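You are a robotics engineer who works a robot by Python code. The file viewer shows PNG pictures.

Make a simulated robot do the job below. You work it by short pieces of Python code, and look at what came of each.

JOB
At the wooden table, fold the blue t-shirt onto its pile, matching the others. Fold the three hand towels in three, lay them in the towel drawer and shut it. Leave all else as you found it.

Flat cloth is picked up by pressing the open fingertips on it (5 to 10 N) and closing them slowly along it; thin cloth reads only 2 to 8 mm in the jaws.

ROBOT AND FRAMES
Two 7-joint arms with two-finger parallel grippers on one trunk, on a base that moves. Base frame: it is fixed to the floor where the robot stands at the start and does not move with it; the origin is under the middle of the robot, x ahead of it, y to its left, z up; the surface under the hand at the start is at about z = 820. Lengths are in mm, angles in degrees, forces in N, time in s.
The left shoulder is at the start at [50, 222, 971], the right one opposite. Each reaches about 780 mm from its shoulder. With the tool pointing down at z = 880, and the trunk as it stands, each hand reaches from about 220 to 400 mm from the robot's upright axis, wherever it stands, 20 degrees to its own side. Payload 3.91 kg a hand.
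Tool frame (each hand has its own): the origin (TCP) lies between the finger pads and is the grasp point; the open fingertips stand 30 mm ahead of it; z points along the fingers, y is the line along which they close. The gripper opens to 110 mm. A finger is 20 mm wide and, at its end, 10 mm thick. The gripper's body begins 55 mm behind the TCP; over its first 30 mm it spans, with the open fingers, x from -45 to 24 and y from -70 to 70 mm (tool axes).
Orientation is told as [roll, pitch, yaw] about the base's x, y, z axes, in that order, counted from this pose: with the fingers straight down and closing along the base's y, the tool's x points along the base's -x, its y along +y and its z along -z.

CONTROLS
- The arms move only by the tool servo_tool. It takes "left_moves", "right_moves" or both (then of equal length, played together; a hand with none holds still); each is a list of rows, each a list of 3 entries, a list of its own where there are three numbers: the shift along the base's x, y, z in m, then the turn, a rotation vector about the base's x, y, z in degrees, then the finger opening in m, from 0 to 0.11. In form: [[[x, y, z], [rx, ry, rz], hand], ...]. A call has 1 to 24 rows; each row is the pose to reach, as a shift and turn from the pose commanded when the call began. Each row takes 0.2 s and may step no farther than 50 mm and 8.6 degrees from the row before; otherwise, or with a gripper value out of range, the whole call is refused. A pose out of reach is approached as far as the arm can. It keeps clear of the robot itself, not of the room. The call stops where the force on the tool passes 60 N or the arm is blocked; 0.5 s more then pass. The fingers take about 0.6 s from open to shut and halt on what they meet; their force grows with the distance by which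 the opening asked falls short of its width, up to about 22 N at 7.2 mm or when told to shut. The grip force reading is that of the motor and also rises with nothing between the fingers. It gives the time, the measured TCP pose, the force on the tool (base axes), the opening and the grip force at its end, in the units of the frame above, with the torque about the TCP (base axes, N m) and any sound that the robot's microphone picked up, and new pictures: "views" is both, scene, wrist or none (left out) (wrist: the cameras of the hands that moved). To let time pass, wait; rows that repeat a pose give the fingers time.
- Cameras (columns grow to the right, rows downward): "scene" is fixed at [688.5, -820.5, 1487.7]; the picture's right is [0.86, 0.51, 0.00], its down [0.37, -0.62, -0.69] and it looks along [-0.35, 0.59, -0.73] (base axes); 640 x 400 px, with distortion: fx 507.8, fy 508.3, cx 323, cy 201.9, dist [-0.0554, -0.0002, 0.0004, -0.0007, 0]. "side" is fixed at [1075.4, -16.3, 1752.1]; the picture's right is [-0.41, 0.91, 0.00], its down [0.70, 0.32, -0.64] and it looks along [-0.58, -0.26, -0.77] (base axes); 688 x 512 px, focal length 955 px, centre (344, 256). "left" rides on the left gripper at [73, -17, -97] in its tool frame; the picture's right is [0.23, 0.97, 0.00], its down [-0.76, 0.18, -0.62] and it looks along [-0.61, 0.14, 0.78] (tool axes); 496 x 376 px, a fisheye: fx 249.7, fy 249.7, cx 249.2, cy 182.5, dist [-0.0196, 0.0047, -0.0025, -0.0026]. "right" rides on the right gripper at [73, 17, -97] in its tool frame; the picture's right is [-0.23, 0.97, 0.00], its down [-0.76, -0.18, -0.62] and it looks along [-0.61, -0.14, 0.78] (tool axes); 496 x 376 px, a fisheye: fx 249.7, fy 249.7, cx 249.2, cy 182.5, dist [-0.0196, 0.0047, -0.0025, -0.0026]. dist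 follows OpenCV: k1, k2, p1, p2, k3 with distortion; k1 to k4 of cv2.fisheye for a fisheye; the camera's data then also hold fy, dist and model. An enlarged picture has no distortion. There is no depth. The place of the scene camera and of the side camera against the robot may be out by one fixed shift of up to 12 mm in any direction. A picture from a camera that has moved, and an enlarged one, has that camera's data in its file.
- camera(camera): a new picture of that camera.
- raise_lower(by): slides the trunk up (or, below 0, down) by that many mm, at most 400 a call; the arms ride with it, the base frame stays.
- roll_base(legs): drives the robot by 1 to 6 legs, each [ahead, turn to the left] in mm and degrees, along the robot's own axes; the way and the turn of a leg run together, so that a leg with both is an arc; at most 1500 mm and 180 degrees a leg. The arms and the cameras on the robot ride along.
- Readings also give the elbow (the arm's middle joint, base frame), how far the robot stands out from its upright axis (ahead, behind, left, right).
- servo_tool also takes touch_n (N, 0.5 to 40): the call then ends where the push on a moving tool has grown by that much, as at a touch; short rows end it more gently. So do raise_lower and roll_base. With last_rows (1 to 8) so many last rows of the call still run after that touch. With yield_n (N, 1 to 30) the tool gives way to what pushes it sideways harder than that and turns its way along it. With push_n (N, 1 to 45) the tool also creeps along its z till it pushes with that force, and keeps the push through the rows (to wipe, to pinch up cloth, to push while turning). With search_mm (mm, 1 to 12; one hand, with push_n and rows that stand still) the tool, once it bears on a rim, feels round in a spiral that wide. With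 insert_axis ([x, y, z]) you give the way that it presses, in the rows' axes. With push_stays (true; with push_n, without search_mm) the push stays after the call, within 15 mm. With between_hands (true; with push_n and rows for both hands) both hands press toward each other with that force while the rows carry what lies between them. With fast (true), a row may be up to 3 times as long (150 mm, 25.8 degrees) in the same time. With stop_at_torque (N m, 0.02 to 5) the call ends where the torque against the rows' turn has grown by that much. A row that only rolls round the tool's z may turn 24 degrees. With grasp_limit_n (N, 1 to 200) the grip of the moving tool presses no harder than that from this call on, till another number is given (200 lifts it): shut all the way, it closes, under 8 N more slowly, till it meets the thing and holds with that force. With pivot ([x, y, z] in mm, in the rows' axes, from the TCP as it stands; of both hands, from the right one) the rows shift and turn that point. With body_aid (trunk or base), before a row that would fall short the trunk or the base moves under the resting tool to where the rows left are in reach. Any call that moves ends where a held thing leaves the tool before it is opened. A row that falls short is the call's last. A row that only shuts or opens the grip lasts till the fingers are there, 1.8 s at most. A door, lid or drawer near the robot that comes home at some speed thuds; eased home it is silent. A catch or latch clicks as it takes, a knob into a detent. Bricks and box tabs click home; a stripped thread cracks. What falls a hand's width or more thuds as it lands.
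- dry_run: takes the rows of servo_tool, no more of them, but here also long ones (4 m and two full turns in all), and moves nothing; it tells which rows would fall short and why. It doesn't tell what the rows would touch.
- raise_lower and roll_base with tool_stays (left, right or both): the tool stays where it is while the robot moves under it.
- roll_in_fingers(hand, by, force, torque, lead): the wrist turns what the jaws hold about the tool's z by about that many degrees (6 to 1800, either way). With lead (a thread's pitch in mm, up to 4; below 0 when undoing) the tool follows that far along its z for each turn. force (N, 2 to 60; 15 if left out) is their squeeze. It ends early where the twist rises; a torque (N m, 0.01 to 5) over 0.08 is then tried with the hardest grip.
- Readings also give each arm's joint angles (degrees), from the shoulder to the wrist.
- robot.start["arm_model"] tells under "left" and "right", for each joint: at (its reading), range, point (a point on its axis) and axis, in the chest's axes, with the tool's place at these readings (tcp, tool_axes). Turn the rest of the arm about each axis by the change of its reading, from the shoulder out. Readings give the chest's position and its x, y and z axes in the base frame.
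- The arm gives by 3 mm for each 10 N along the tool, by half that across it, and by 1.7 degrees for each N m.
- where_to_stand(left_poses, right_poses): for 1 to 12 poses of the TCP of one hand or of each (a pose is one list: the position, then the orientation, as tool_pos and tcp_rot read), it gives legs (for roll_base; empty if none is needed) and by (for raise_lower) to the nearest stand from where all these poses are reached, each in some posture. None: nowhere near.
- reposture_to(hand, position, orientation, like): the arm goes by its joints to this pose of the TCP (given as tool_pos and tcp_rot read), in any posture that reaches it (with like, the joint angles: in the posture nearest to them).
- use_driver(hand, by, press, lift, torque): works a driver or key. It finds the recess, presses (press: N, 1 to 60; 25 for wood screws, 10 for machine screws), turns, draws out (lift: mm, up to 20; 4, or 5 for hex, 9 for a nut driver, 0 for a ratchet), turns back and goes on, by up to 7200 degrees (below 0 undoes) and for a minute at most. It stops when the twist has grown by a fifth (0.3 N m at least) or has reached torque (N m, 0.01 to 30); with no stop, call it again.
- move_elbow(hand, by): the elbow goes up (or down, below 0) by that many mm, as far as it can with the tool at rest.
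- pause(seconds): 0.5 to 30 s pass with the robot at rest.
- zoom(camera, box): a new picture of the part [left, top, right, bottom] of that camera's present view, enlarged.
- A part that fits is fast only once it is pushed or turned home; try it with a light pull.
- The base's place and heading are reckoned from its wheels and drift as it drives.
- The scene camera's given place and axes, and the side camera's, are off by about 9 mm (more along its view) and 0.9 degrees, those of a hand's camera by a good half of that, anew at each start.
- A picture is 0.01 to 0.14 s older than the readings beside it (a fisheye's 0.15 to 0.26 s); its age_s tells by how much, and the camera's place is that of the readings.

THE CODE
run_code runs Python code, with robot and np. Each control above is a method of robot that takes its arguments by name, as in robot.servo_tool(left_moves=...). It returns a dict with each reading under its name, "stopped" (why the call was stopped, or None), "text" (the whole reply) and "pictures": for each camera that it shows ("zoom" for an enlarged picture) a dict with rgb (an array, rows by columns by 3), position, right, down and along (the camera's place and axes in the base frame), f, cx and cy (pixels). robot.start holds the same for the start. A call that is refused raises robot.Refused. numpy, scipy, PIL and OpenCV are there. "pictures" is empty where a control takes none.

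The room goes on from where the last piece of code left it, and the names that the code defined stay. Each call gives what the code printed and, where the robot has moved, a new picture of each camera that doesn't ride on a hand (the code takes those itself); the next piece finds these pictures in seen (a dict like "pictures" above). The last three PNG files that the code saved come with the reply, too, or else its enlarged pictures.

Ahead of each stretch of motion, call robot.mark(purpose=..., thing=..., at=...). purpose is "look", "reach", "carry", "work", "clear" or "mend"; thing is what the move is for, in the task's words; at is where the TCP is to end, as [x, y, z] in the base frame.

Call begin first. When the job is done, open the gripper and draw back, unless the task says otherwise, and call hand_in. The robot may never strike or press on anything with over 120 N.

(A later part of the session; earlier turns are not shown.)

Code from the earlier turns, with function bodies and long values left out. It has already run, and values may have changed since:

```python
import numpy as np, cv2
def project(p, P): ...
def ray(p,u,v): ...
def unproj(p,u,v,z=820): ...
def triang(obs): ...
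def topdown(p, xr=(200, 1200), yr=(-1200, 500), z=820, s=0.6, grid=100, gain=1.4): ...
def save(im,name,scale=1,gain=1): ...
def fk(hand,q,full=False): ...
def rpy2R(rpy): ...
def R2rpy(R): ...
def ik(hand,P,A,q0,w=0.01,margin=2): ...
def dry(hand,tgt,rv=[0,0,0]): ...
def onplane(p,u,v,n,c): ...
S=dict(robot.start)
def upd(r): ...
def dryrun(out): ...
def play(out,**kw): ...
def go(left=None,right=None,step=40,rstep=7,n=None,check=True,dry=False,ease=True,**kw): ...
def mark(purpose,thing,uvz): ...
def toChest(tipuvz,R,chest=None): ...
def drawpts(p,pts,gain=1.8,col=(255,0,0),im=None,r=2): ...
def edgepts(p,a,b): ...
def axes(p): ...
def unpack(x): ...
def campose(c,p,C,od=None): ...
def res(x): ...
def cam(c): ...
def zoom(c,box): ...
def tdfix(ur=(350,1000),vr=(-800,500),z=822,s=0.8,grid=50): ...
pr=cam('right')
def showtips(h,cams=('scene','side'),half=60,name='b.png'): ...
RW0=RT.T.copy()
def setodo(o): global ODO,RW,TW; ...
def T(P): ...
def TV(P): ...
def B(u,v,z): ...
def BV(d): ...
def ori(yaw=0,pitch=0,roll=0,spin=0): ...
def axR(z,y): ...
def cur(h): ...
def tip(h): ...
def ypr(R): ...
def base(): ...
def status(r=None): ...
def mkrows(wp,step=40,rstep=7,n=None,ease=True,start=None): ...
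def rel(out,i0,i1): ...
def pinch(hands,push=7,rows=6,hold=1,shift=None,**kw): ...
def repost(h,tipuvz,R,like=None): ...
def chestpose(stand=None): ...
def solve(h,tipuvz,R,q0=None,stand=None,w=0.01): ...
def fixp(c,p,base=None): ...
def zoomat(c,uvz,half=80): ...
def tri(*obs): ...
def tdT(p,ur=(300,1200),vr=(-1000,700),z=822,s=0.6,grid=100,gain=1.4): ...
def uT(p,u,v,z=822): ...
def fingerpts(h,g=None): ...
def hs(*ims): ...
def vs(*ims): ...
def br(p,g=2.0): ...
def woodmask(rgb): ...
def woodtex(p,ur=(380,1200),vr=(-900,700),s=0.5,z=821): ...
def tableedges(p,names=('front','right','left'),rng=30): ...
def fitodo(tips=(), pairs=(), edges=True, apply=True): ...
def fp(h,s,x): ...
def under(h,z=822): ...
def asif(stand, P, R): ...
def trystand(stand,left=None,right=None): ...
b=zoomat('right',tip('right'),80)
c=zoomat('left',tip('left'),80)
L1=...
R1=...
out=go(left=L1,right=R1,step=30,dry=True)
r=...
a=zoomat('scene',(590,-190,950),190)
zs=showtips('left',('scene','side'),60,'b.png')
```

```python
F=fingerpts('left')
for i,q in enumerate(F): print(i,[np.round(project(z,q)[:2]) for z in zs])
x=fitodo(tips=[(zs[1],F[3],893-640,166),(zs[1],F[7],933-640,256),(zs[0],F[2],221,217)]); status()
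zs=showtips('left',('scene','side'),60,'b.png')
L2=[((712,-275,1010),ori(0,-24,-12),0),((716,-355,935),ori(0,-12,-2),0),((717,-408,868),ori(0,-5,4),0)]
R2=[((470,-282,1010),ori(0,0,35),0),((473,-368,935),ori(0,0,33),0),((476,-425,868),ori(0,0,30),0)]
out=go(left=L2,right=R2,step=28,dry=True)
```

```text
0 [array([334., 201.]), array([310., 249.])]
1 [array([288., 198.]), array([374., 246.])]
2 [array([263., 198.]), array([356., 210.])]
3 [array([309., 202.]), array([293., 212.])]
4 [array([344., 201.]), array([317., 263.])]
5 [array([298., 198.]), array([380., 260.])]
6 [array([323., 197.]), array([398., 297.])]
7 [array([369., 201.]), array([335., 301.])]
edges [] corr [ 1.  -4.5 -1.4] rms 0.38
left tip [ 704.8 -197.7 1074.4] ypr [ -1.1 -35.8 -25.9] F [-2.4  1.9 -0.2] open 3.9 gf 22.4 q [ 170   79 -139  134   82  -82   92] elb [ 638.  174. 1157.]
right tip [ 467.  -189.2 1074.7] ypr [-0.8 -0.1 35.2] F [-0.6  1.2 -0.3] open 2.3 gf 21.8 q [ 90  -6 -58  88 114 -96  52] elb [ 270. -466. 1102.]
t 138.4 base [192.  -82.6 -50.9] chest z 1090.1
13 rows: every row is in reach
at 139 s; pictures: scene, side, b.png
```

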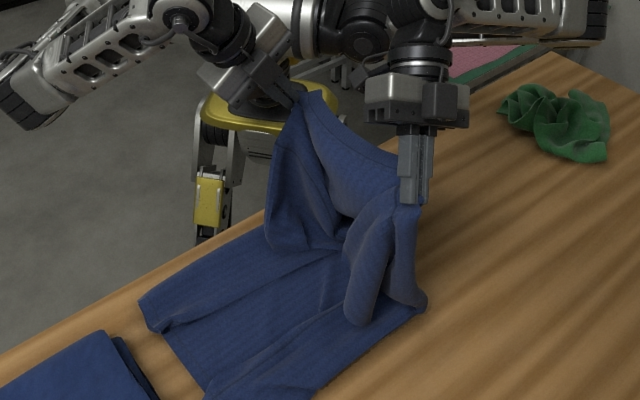

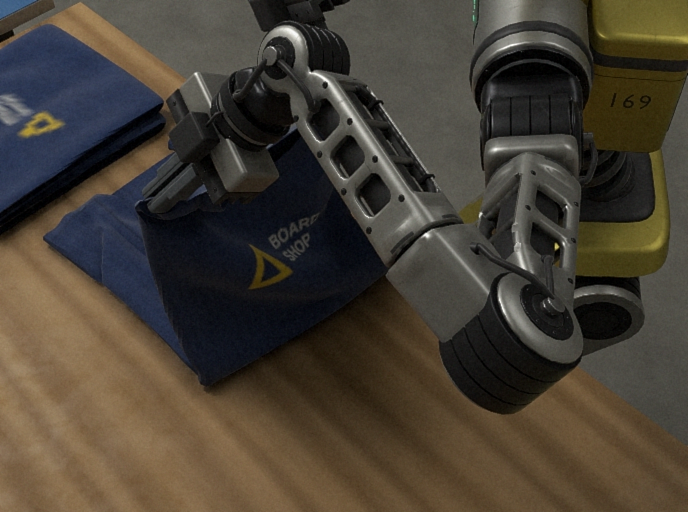

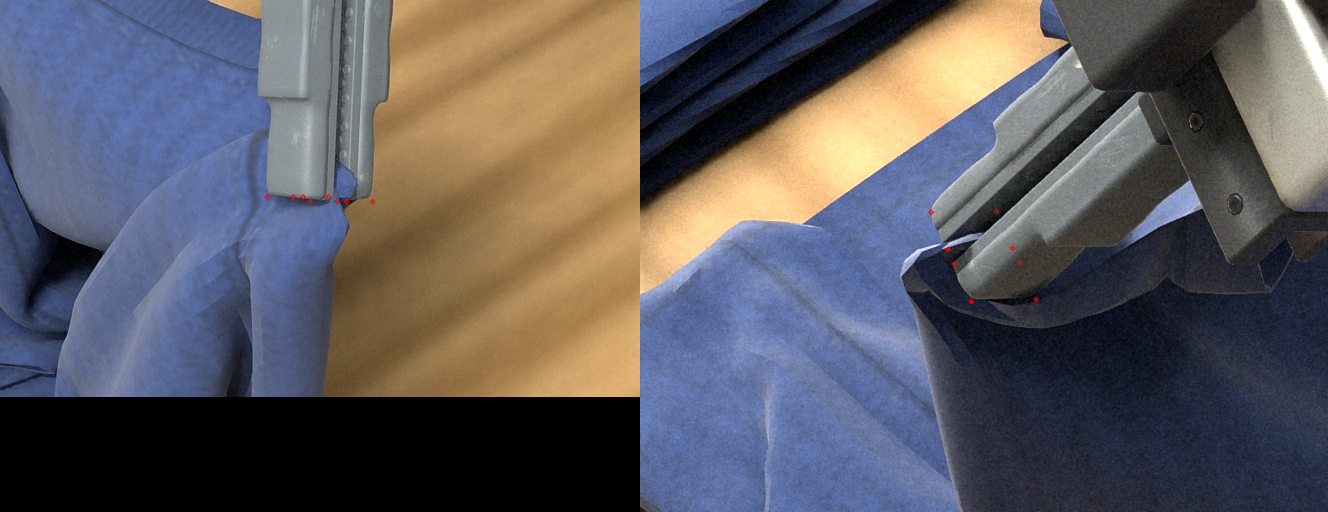

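```python
mark('work','blue t-shirt: fold it in half',(715,-410,898))
r=play(out); status(r)
save(tdfix((350,900),(-700,100),830,1.2),'after.png')
a=zoomat('side',(590,-300,840),220)
save(hs(br(a,2.4),br(cam('left'),1.8),br(cam('right'),1.8)),'a.png',1)
```

```text
left tip [ 716.5 -408.1  867.4] ypr [ 0.1 -5.   3.9] F [-2.   2.  -0.3] open 3.5 gf 22.0 q [ 104   21 -120   59  109  -79   84] elb [ 641. -147. 1147.]
right tip [ 475.7 -425.5  867.7] ypr [ 0.1  0.  30.1] F [0.2 2.  0.9] open 2.3 gf 22.0 q [  73   12  -66   69   97 -100    5] elb [ 192. -515. 1010.]
t 142.2 base [192.  -82.7 -50.9] chest z 1090.2
at 142 s; pictures: scene, side, after.png, a.png
```

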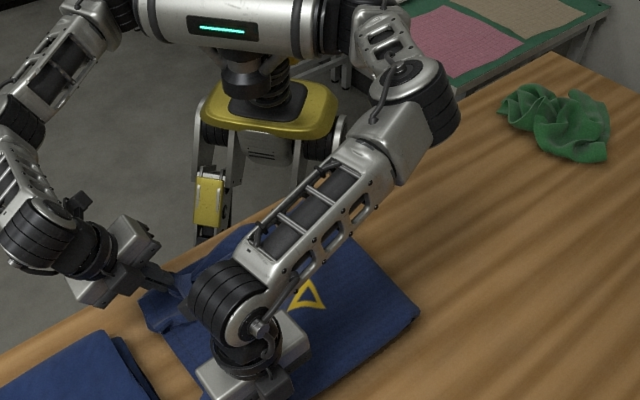

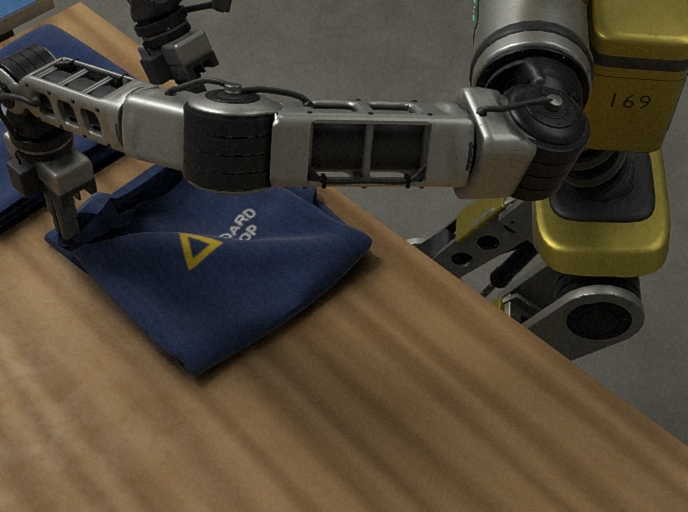

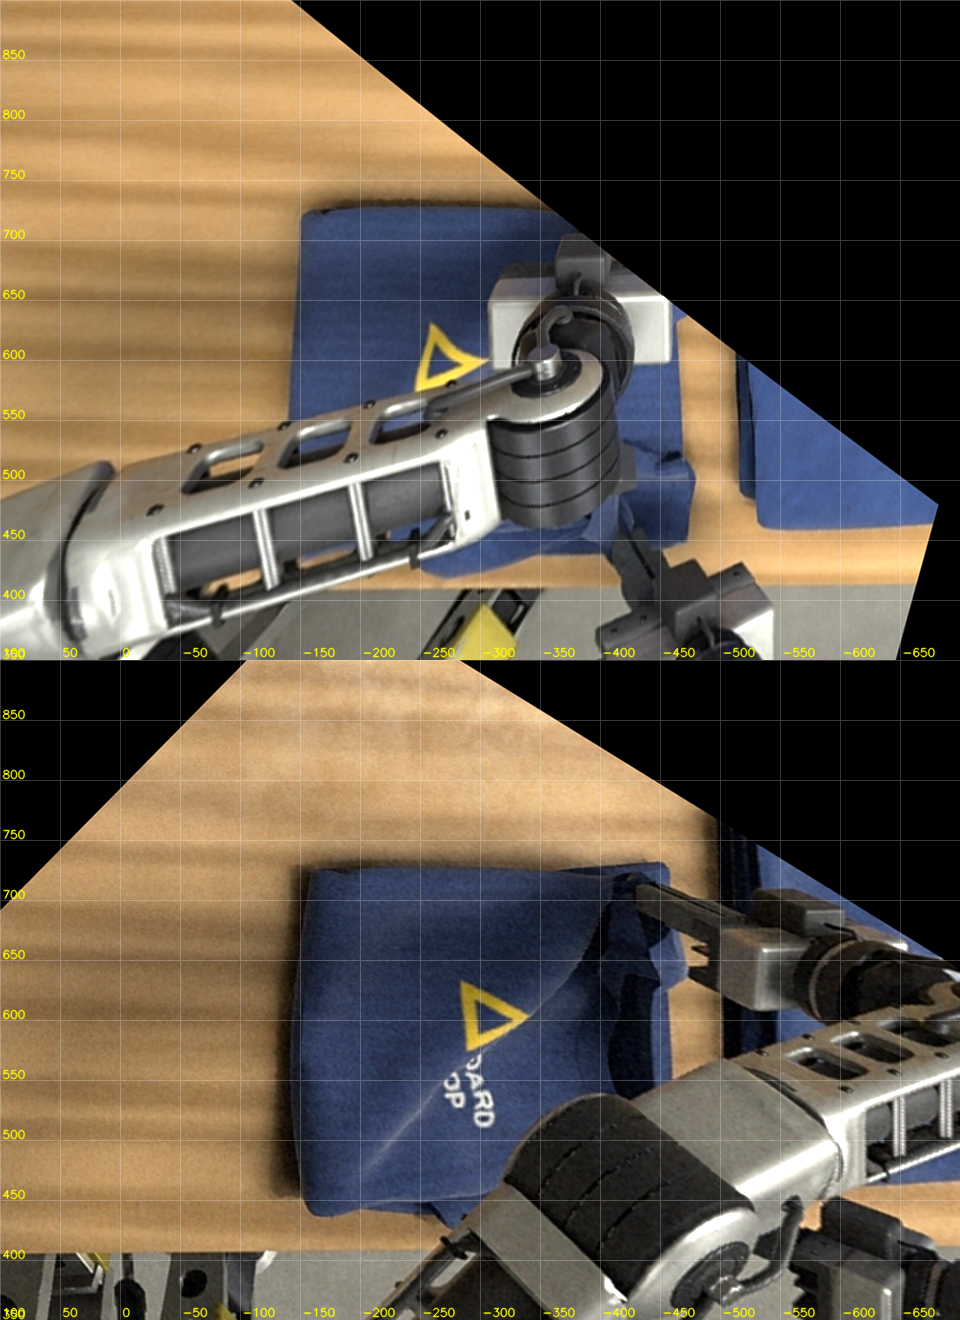

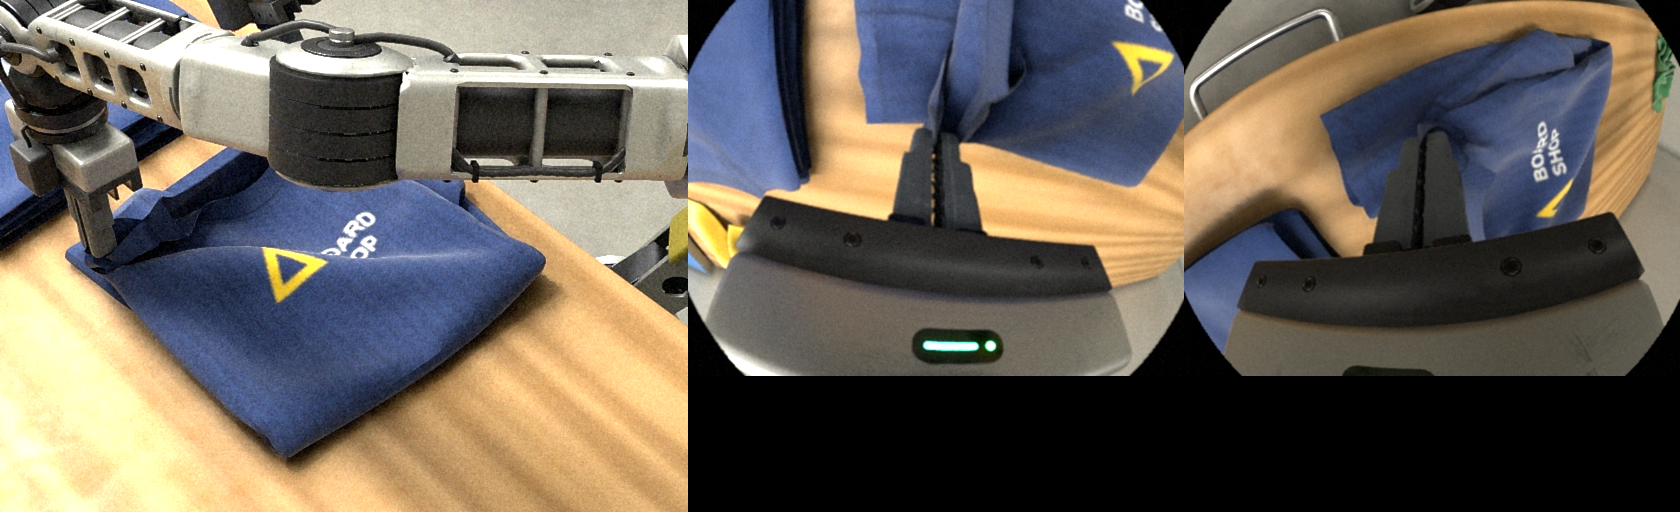

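```python
a=zoom('left',[120,0,420,200]); b=zoom('right',[110,10,440,240]); c=zoomat('side',(660,-410,850),100); d=zoomat('scene',(480,-380,850),110)
save(vs(hs(br(a,1.8),br(b,1.6)),hs(br(c,2.6),br(d,2.4))),'a.png',1)
```

```text
at 142 s; pictures: a.png
```

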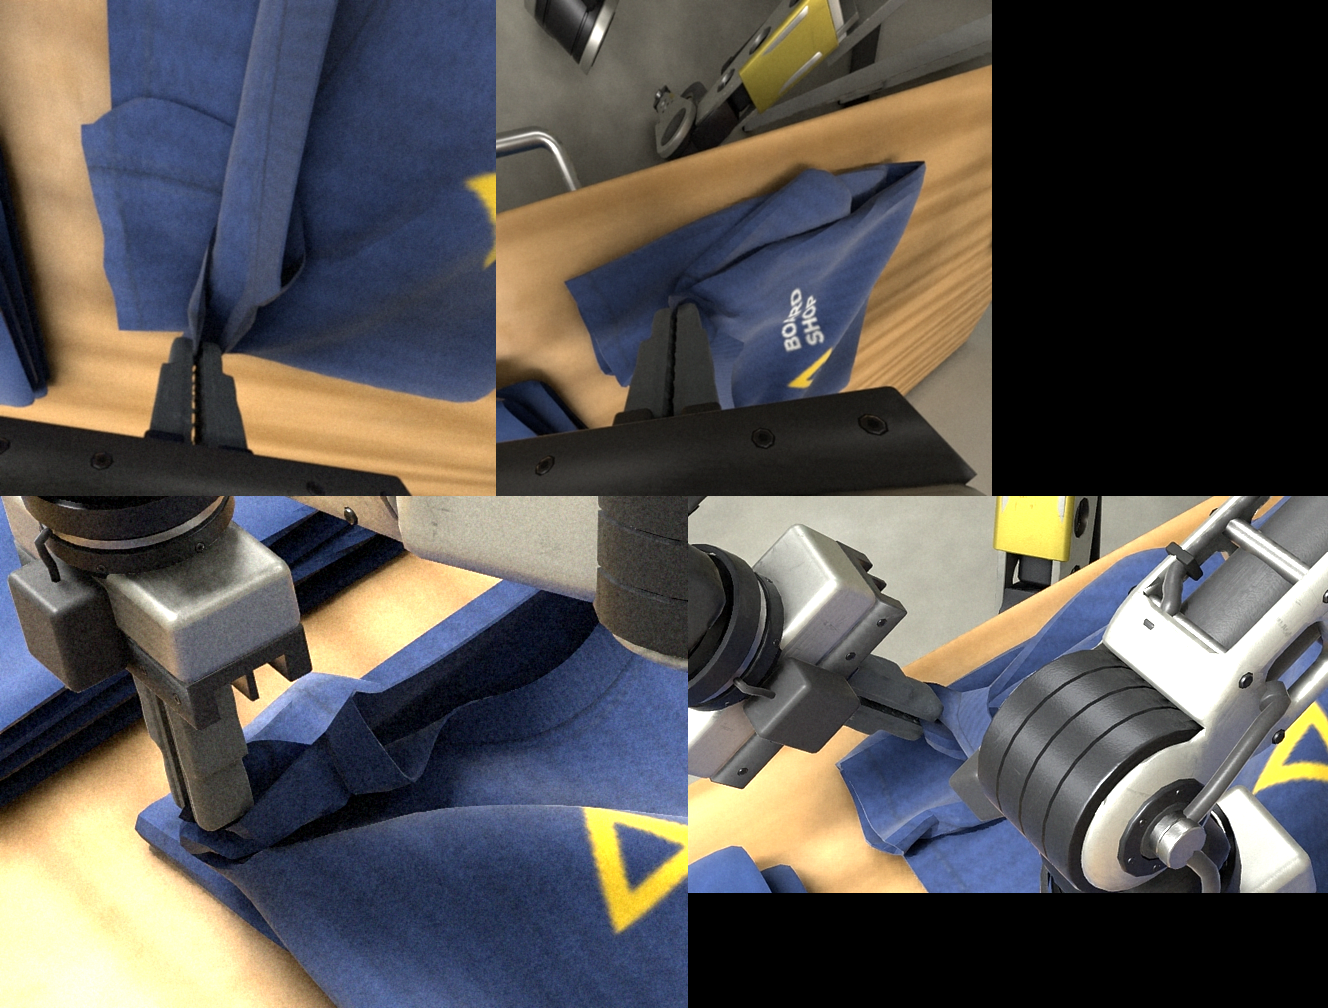

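```python
mark('work','blue t-shirt: lay the collar end down',(710,-420,870))
r=go(left=[((710,-416,841),ori(0,-5,6),0)],right=[((465,-443,845),ori(0,0,32),0)],step=14); status(r)
mark('clear','blue t-shirt',(700,-455,930))
r=go(left=[((710,-426,840),ori(0,-6,4),16),((709,-452,842),ori(0,-8,-4),22),((706,-462,868),ori(0,-8,-6),30),((700,-450,905),ori(0,-5,-2),50)],
     right=[((465,-453,845),None,16),((465,-478,848),None,22),((466,-485,875),ori(0,0,22),30),((468,-462,908),ori(0,0,6),50)],step=18); status(r)
save(tdfix((350,800),(-600,-50),832,1.4),'after.png')
a=zoomat('side',(590,-330,840),200)
save(hs(br(a,2.4),br(cam('left'),1.8),br(cam('right'),1.8)),'a.png',1)
```

```text
left tip [ 710.2 -415.9  842.2] ypr [ 0.  -5.1  5.7] F [-1.1  0.6  0.4] open 3.5 gf 22.5 q [ 100   18 -120   54  108  -79   84] elb [ 634. -163. 1130.]
right tip [ 465.3 -442.9  845.4] ypr [-0.2  0.1 31.9] F [-0.1  1.7  2. ] open 2.3 gf 22.2 q [  70   14  -66   67   97 -100    1] elb [ 181. -518.  999.]
t 143.4 base [192.  -82.7 -50.9] chest z 1090.2
left tip [ 700.  -450.   904.3] ypr [-0.2 -4.9 -1.7] F [-1.8 -0.7  0. ] open 49.5 gf 0.1 q [ 105   17 -116   54  110  -79   84] elb [ 628. -161. 1157.]
right tip [ 467.4 -462.1  908.3] ypr [ 0.  -0.1  6. ] F [-2.   0.3  0.2] open 50.3 gf 0.1 q [  83   14  -72   81   86 -103   14] elb [ 190. -527. 1059.]
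t 145.4 base [192.  -82.7 -50.9] chest z 1090.1
at 146 s; pictures: scene, side, after.png, a.png
```

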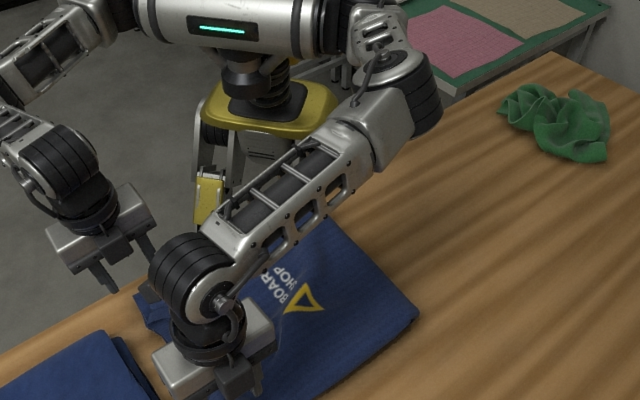

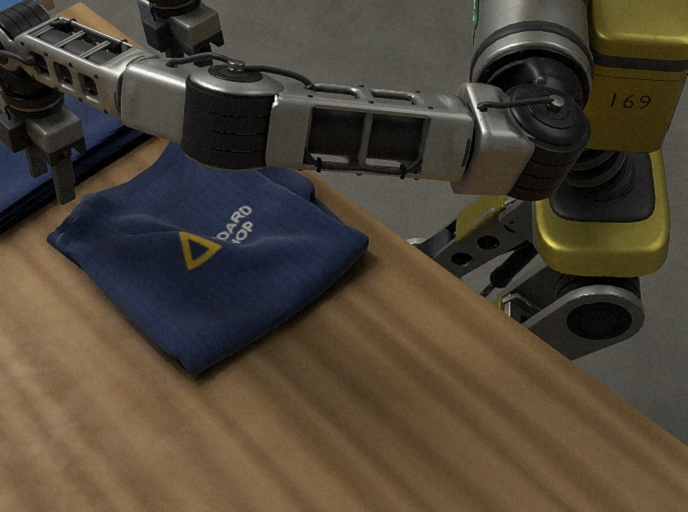

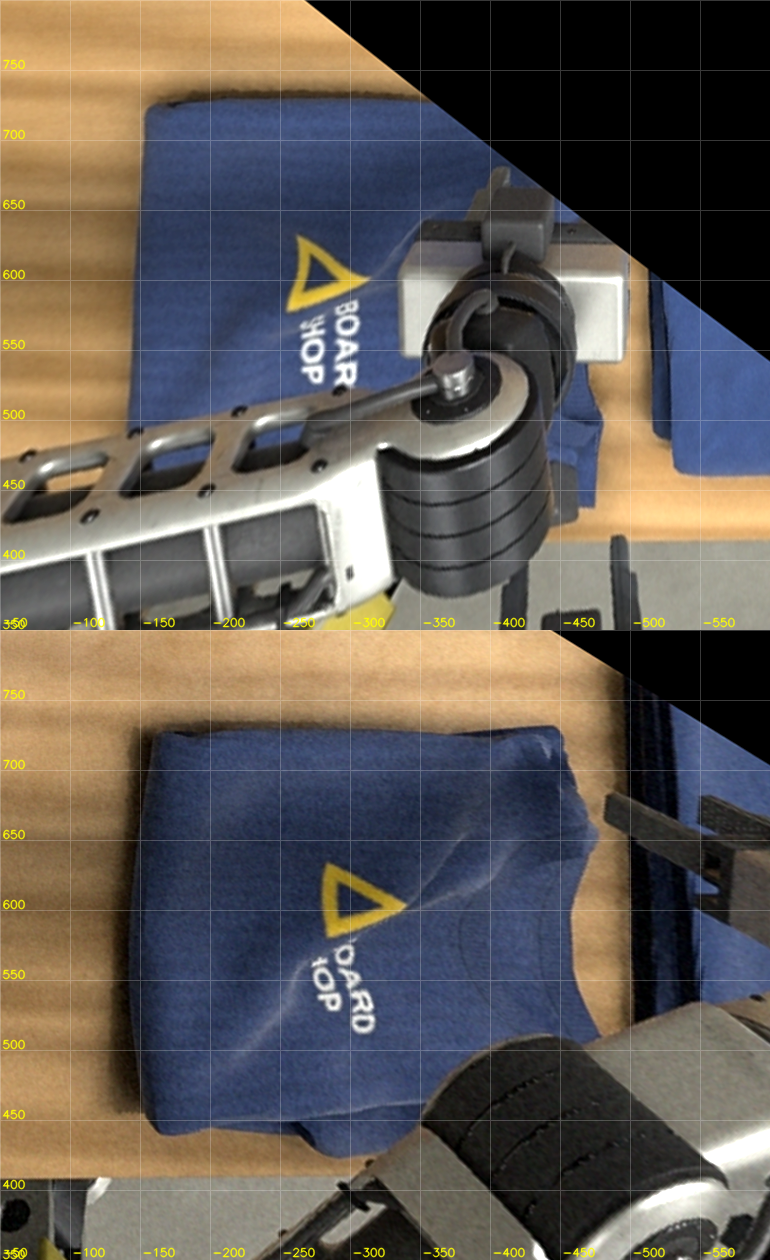

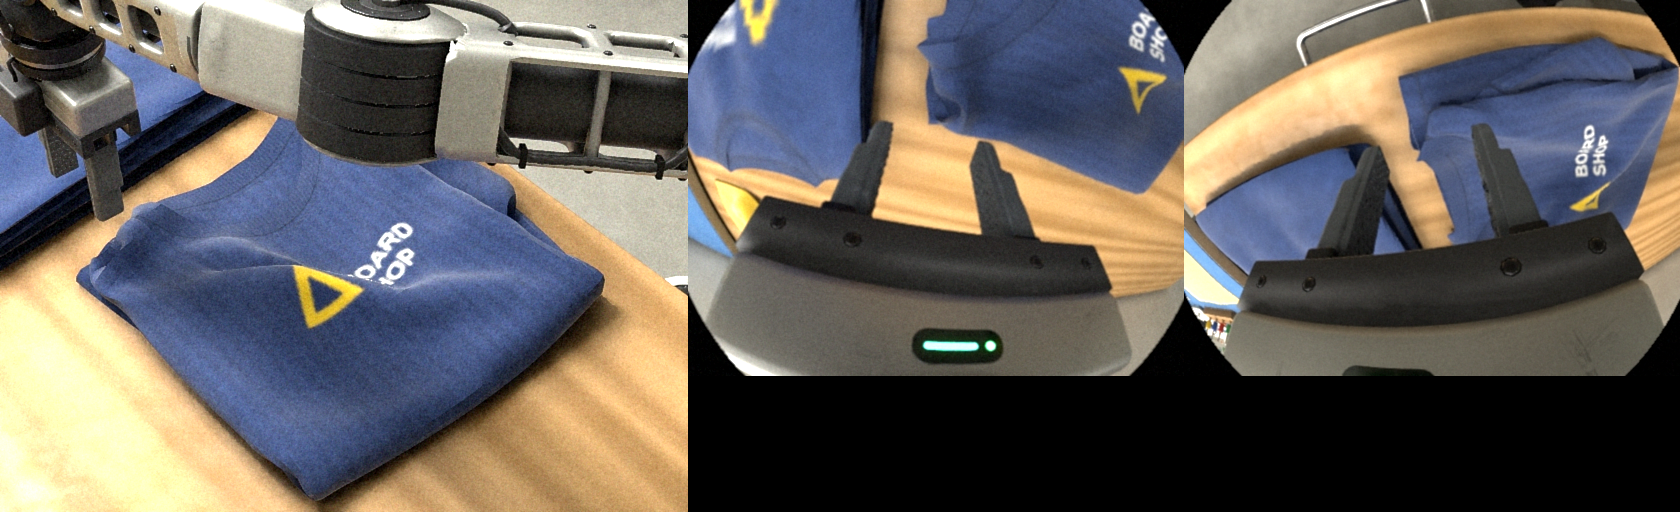

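```python
a=zoomat('left',(700,-440,830),75); b=zoomat('right',(480,-445,830),75); c=zoomat('right',(480,-330,830),170); d=zoomat('scene',(470,-440,835),70); e=zoomat('side',(700,-440,835),60)
save(hs(tdT(a,(630,760),(-510,-380),830,4,10,1.9),tdT(b,(415,545),(-520,-390),830,4,10,1.7)),'a.png',1.2)
save(vs(hs(br(c,1.7),br(d,2.4)),hs(br(b,1.7),br(e,2.6))),'b.png',1)
```

```text
at 146 s; pictures: a.png, b.png
```

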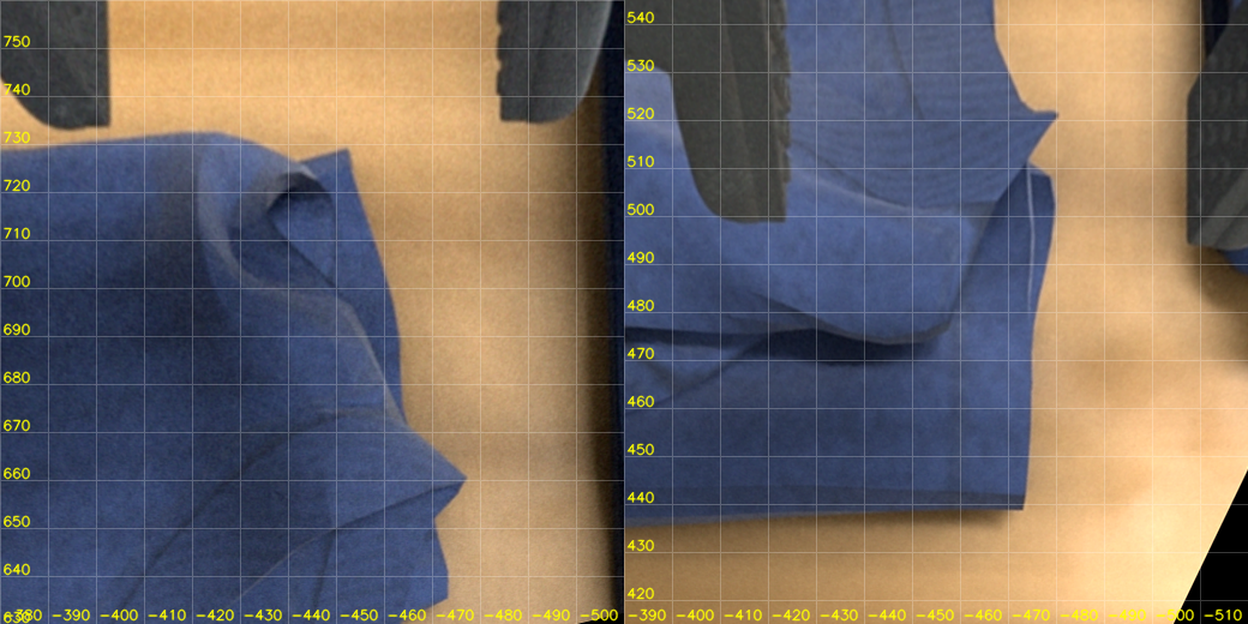

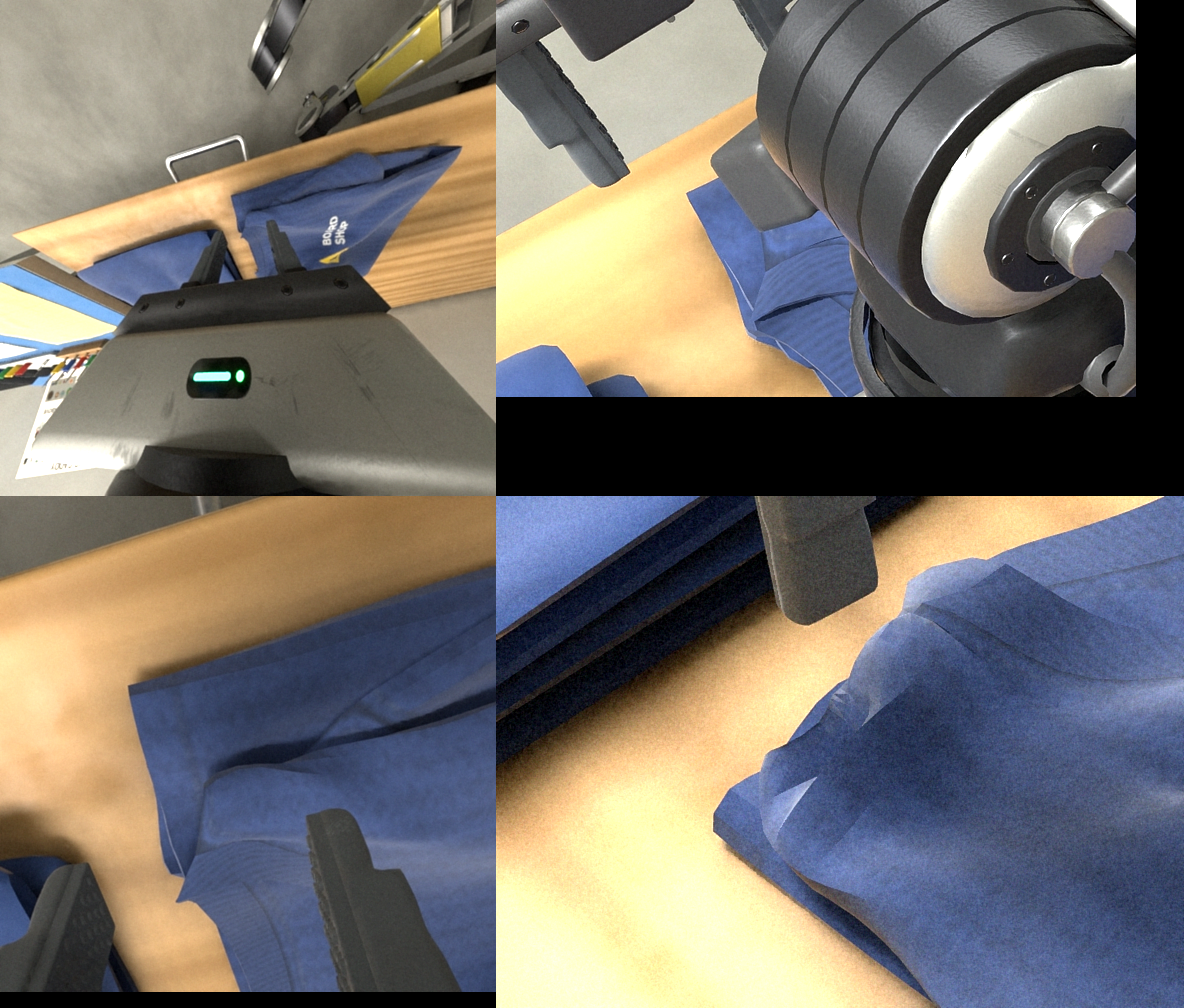

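```python
def chain(h,poses,stand,q0=None):
    q=np.array(S[h+'_joint angles'] if q0 is None else q0,float)
    for P,R in poses:
        q,ep,er,el=solve(h,P,R,q,stand); print(' ',h,np.array(P),q.round().astype(int),ep,er,el.round())
    return q
for st_ in [(225,-450,-15,1200),(230,-520,-5,1200)]:
    print(st_)
    ql=chain('left',[((560,-541,1190),ori(90,0,0)),((500,-541,1150),ori(90,0,0)),((640,-541,1010),ori(90,0,5)),((775,-541,880),ori(90,0,5))],st_,[130,30,-110,100,110,-70,140])
    qr=chain('right',[((560,-763,1190),ori(90,0,0)),((500,-763,1150),ori(90,0,0)),((640,-763,1010),ori(90,0,5)),((775,-763,880),ori(90,0,10))],st_,[120,30,-100,100,110,-70,-60])
save(hs(br(cam('right'),1.8),br(cam('left'),1.8)),'a.png',1.5)
```

```text
(225, -450, -15, 1200)
  left [ 560 -541 1190] [ 148    9 -117   94  147  -80  170] 0.0 0.0 [ 499. -261. 1446.]
  left [ 500 -541 1150] [ 159    4 -122  108  158  -65  170] 0.0 0.0 [ 446. -277. 1474.]
  left [ 640 -541 1010] [ 130    1 -138   90  146  -57  156] 0.0 0.0 [ 559. -316. 1380.]
  left [ 775 -541  880] [  97   -4 -143   44  143  -65  135] 0.0 0.0 [ 607. -358. 1222.]
  right [ 560 -763 1190] [ 132   46 -106   99  121 -101  -54] 0.0 0.0 [ 324. -916. 1344.]
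  right [ 500 -763 1150] [ 134   57 -107  117  120  -98  -47] 0.0 0.0 [ 281. -944. 1318.]
  right [ 640 -763 1010] [ 109   36 -113   87  109  -84  -59] 0.0 0.0 [ 406. -894. 1276.]
  right [ 775 -763  880] [  82   -3 -114    8  112  -86  -94] 18.1 2.2 [ 507. -719. 1150.]
(230, -520, -5, 1200)
  left [ 560 -541 1190] [ 140   15 -105   99  137  -85  170] 0.0 0.0 [ 496. -260. 1420.]
  left [ 500 -541 1150] [ 153   12 -114  113  149  -68  170] 0.0 0.0 [ 442. -273. 1460.]
  left [ 640 -541 1010] [ 126    6 -130   93  136  -62  155] 0.0 0.0 [ 548. -311. 1364.]
  left [ 775 -541  880] [  95   -5 -134   44  132  -68  132] 0.0 0.0 [ 590. -371. 1211.]
  right [ 560 -763 1190] [ 137   52 -105  111  125 -101  -37] 0.0 0.0 [ 380. -978. 1344.]
  right [ 500 -763 1150] [ 139   60 -106  128  125  -98  -29] 0.0 0.0 [  349. -1004.  1320.]
  right [ 640 -763 1010] [ 114   44 -116  102  109  -81  -43] 0.0 0.0 [ 453. -958. 1284.]
  right [ 775 -763  880] [  88   15 -115   41  111  -82  -72] 0.0 0.0 [ 545. -832. 1180.]
at 146 s; pictures: a.png
```

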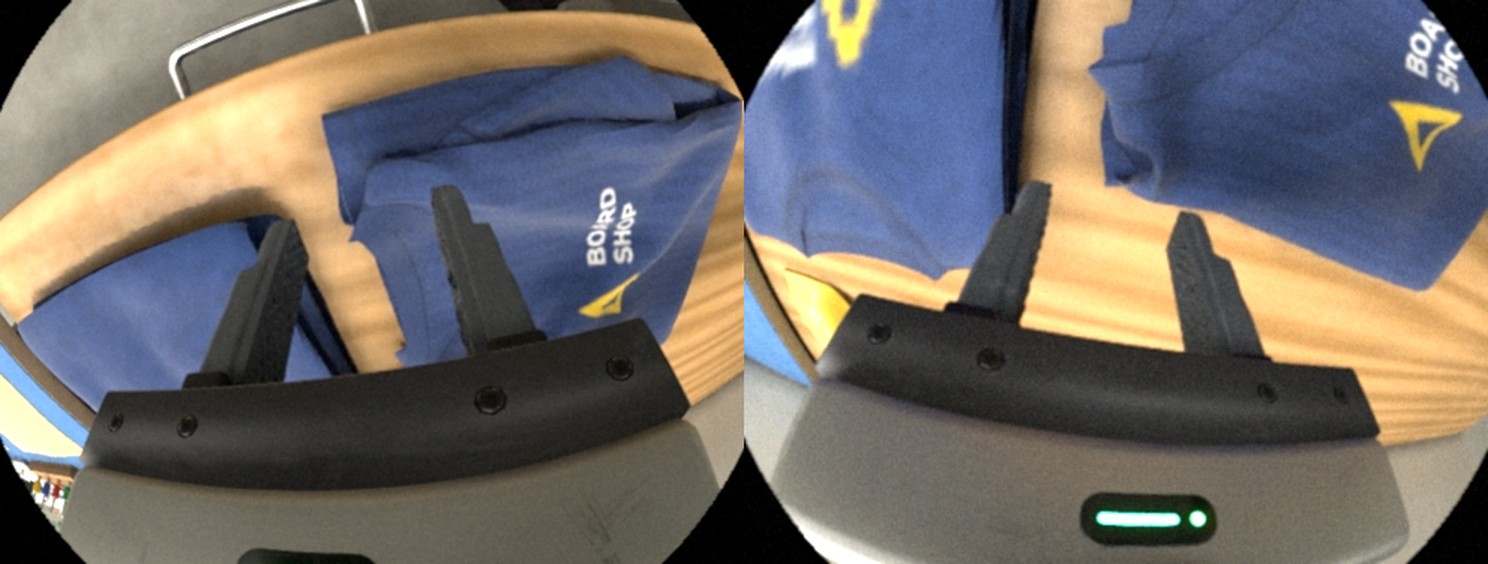

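```python
def scoopwp(Pin,mk,seq,side=1):
    # Pin: pad corner of the finger that stays; mk(tilt)->R; seq: [(gap,tilt)]
    out=[]
    for g,t in seq:
        R=mk(t); out.append((np.array(Pin,float)-side*max(g,8)/2*R[:,1],R,g))
    return out
seq=[(62,8.9),(50,10.7),(38,13.4),(26,16),(14,16),(0,16)]
Lw=scoopwp((707,-405,830.3),lambda t:ori(0,-3,t),seq); Rw=scoopwp((486,-422,830),lambda t:ori(0,0,t),seq)
up=lambda w,d:(w[0]+np.array(d,float),w[1],w[2])
mark('reach','blue t-shirt, both corners of the folded packet',(706,-440,856))
r=go(left=[up(Lw[0],(0,0,35)),up(Lw[0],(0,0,1))],right=[up(Rw[0],(0,0,35)),up(Rw[0],(0,0,1))],step=16); status(r)
a=zoomat('left',tip('left'),70); b=zoomat('right',tip('right'),70)
save(hs(br(a,1.9),br(b,1.8)),'a.png',1.2)
```

```text
left tip [ 707.3 -435.6  827.5] ypr [ 0.  -3.2  9. ] F [ 0.3 -0.1  3. ] open 61.6 gf 0.0 q [  94    8 -120   35  112  -85   75] elb [ 601. -203. 1101.]
right tip [ 486.2 -452.2  826.8] ypr [0.1 0.1 8.7] F [-0.1  0.2  2.4] open 61.2 gf 0.0 q [ 76  11 -77  74  82 -94  10] elb [ 200. -514. 1021.]
t 147.5 base [192.  -82.7 -50.9] chest z 1090.6
at 147 s; pictures: scene, side, a.png
```

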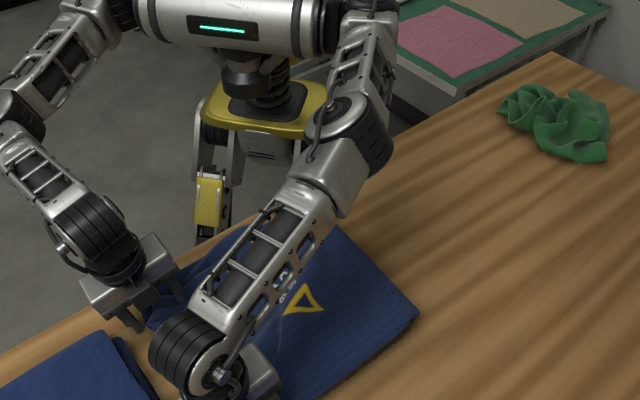

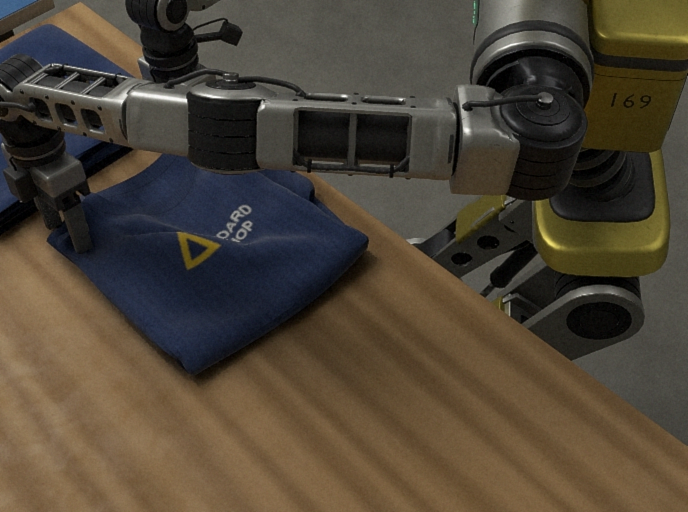

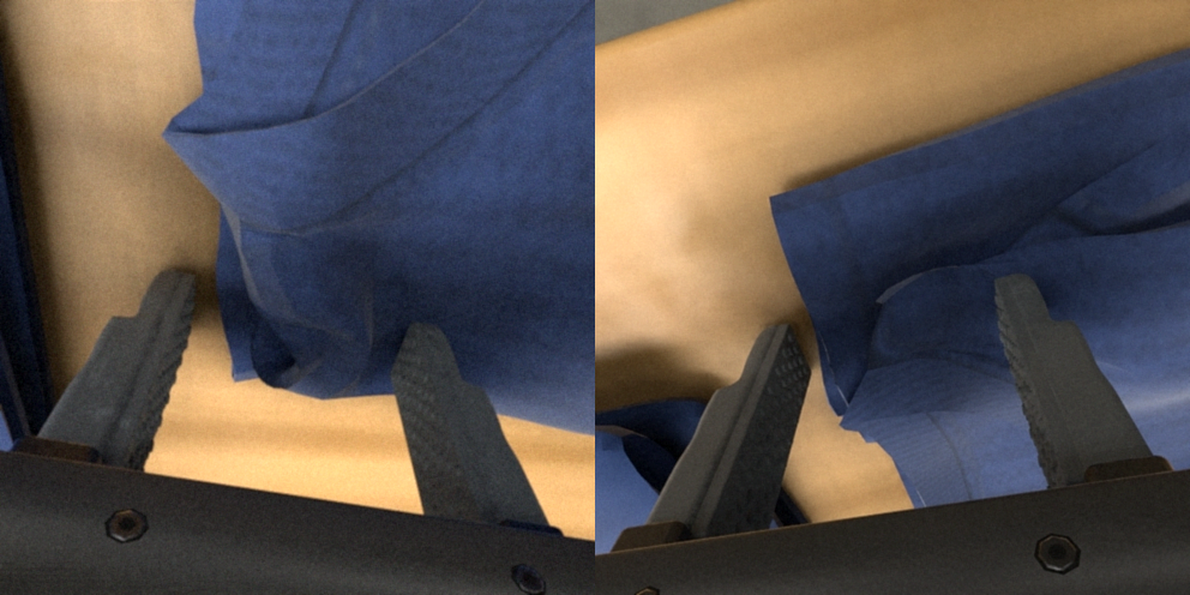

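```python
mark('work','blue t-shirt: grip the folded packet',(706,-417,858))
r=go(left=[up(w,(0,0,-1)) for w in Lw],right=[up(w,(0,0,-1)) for w in Rw],n=10,ease=False); status(r)
mark('carry','blue t-shirt',(706,-400,925))
r=go(left=[((707,-408,845),None,0),((707,-395,895),ori(0,-3,8),0)],right=[((486,-425,845),None,0),((486,-412,895),ori(0,0,8),0)],step=16); status(r)
a=zoomat('left',tip('left')-[20,0,20],85); b=zoomat('right',tip('right')-[0,0,20],85); c=zoomat('scene',(580,-410,870),130)
save(hs(br(a,1.9),br(b,1.8),br(c,2.4)),'a.png',1)
```

```text
left tip [ 706.5 -409.5  828.8] ypr [ 0.1 -2.9 15.8] F [-1.2 -1.7  4.2] open 7.0 gf 16.3 q [  94    8 -121   35  111  -91   75] elb [ 601. -203. 1099.]
right tip [ 486.3 -426.8  828.8] ypr [-0.3 -0.4 16.1] F [-1.3 -0.7  4.1] open 8.2 gf 18.0 q [ 73  11 -74  74  86 -94  10] elb [ 199. -512. 1010.]
t 150.0 base [192.  -82.7 -50.9] chest z 1090.5
left tip [ 708.  -394.6  894.1] ypr [ 0.1 -3.   8.1] F [-2.3  0.  -0.6] open 6.2 gf 14.5 q [ 106   20 -120   58  112  -86   83] elb [ 638. -147. 1160.]
right tip [ 485.5 -411.1  893.1] ypr [0.1 0.3 8. ] F [-1.1  1.3 -0.8] open 7.4 gf 15.7 q [  80    9  -73   81   86 -101   20] elb [ 214. -512. 1047.]
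t 151.7 base [192.  -82.7 -50.9] chest z 1090.5
at 152 s; pictures: scene, side, a.png
```

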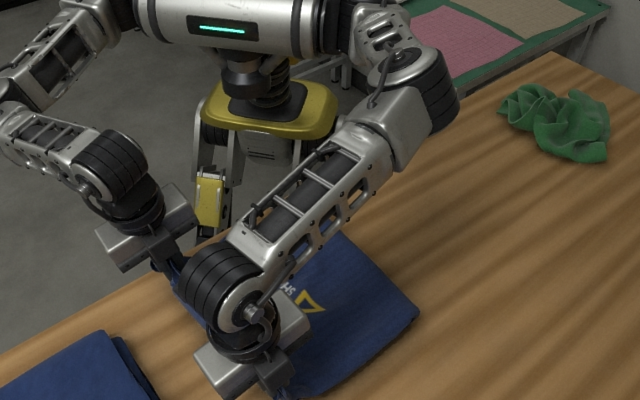

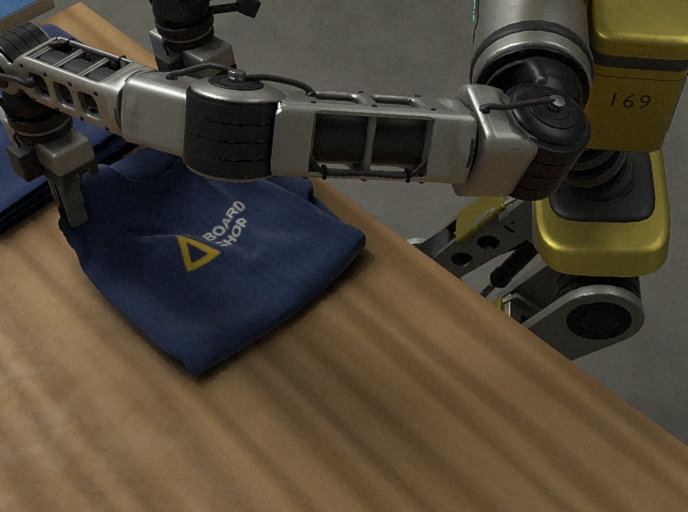

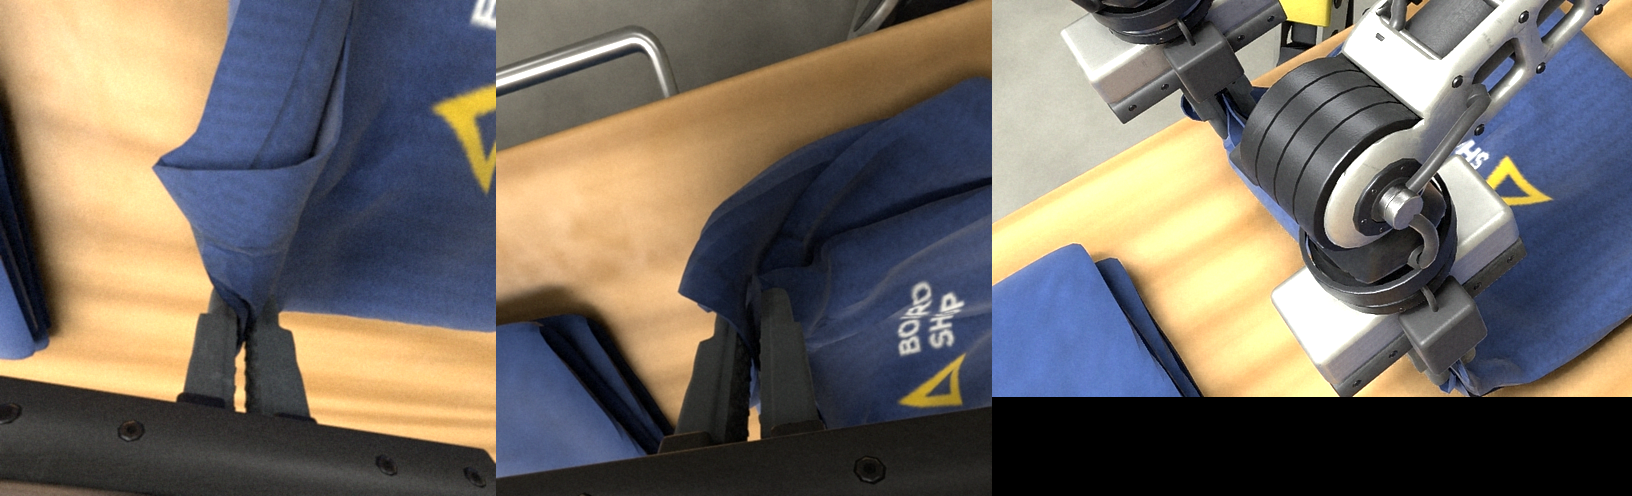

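```python
def old2T(p):
    q=dict(p); q['position']=RW0@p['position']
    for k in('right','down','along'): q[k]=RW0@p[k]
    return q
prT=old2T(pr); print(prT['position'])
mark('carry','blue t-shirt',(705,-300,1220))
r=go(left=[((706,-360,985),ori(0,-3,0),0),((700,-305,1080),ori(-5,-5,-6),0)],right=[((484,-375,985),ori(0,0,2),0),((478,-325,1080),ori(3,0,0),0)],step=28); status(r)
r=upd(robot.raise_lower(by=110)); status(r)
save(hs(tdT(prT,(-1500,900),(-3000,-400),0,0.28,200,2.2),br(pr,2.2)),'a.png')
```

```text
[ 622.8 -600.1 1095.6]
left tip [ 699.8 -305.2 1079.5] ypr [-5.3 -5.  -5.8] F [-0.9  0.3 -1.8] open 6.2 gf 14.4 q [ 132   44 -113   84  114  -94   82] elb [ 656.   -1. 1236.]
right tip [ 478.2 -325.2 1079.8] ypr [3.3 0.1 0. ] F [-1.1  0.9 -1.4] open 7.4 gf 15.7 q [ 116    0  -81   78  115 -103   29] elb [ 233. -458. 1225.]
t 154.4 base [192.  -82.7 -50.9] chest z 1090.1
left tip [ 699.9 -305.  1188. ] ypr [-5.2 -4.9 -5.8] F [-0.7  0.6  0.5] open 6.2 gf 14.6 q [ 132   44 -114   85  114  -94   82] elb [ 656.    0. 1347.]
right tip [ 478.8 -325.1 1188.5] ypr [3.1 0.2 0.2] F [-1.3 -0.6 -0.5] open 7.4 gf 15.9 q [ 116    0  -81   78  115 -103   29] elb [ 234. -459. 1335.]
t 156.6 base [192.  -82.7 -50.9] chest z 1201.0
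at 157 s; pictures: scene, side, a.png
```

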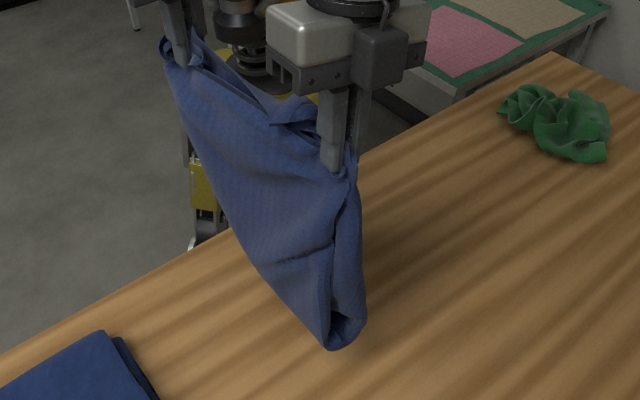

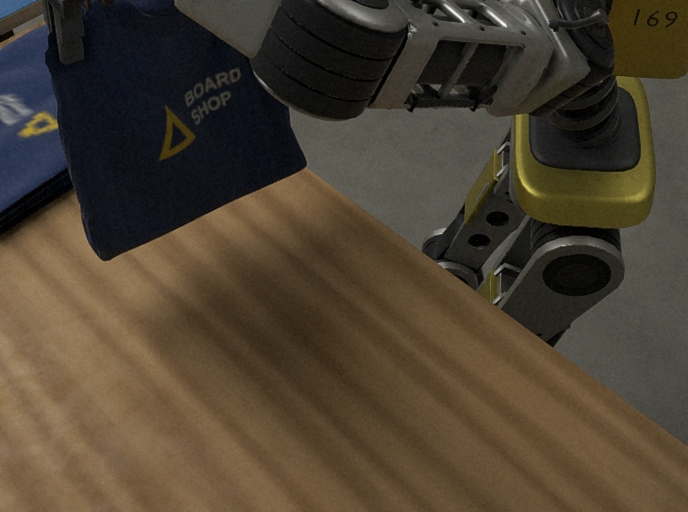

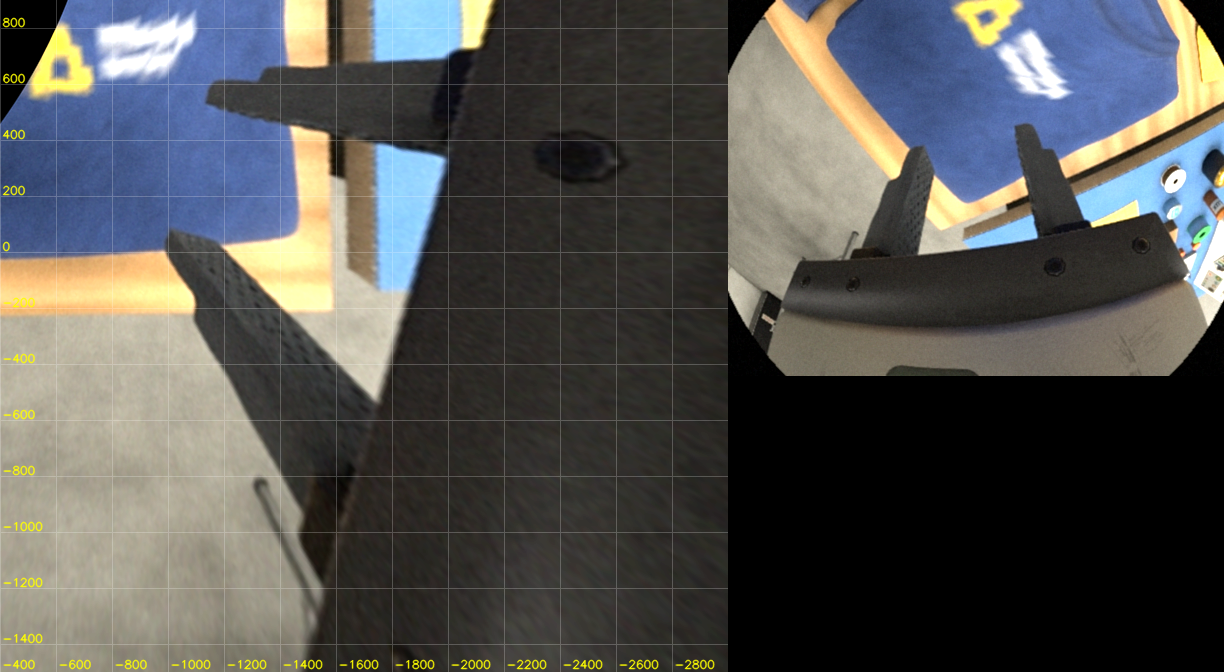

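```python
print(tri((cam('scene'),338,349),(cam('side'),105,260)))
mark('carry','blue t-shirt',(730,-290,1218))
r=upd(robot.roll_base(legs=[[60,-52],[290,0],[140,98],[20,0]])); status(r)
save(hs(br(cam('left'),1.7),br(cam('right'),1.7)),'a.png',1.4)
```

```text
(array([ 721.1, -311.4,  901.8]), array([0.4, 0.4]))
STOPPED: stopped in leg 3: the robot was blocked (trunk on something outside, left, 0.74 m up); the commanded pose is now the measured one
left tip [ 519.6 -854.4 1188.8] ypr [-30.   -4.9  -5.8] F [-1.4  1.9  0.7] open 6.2 gf 14.5 q [ 132   44 -113   85  114  -94   82] elb [ 607. -559. 1347.]
right tip [ 309.8 -780.4 1189.4] ypr [-21.3   0.1   0.2] F [-1.2  0.7 -0.2] open 7.0 gf 15.8 q [ 116    0  -81   78  114 -103   29] elb [  31. -800. 1335.]
t 169.6 base [ 146.2 -445.1  -75.7] chest z 1201.0
at 171 s; hardest press of base, trunk or arm so far: 39 N; pictures: scene, side, a.png
```

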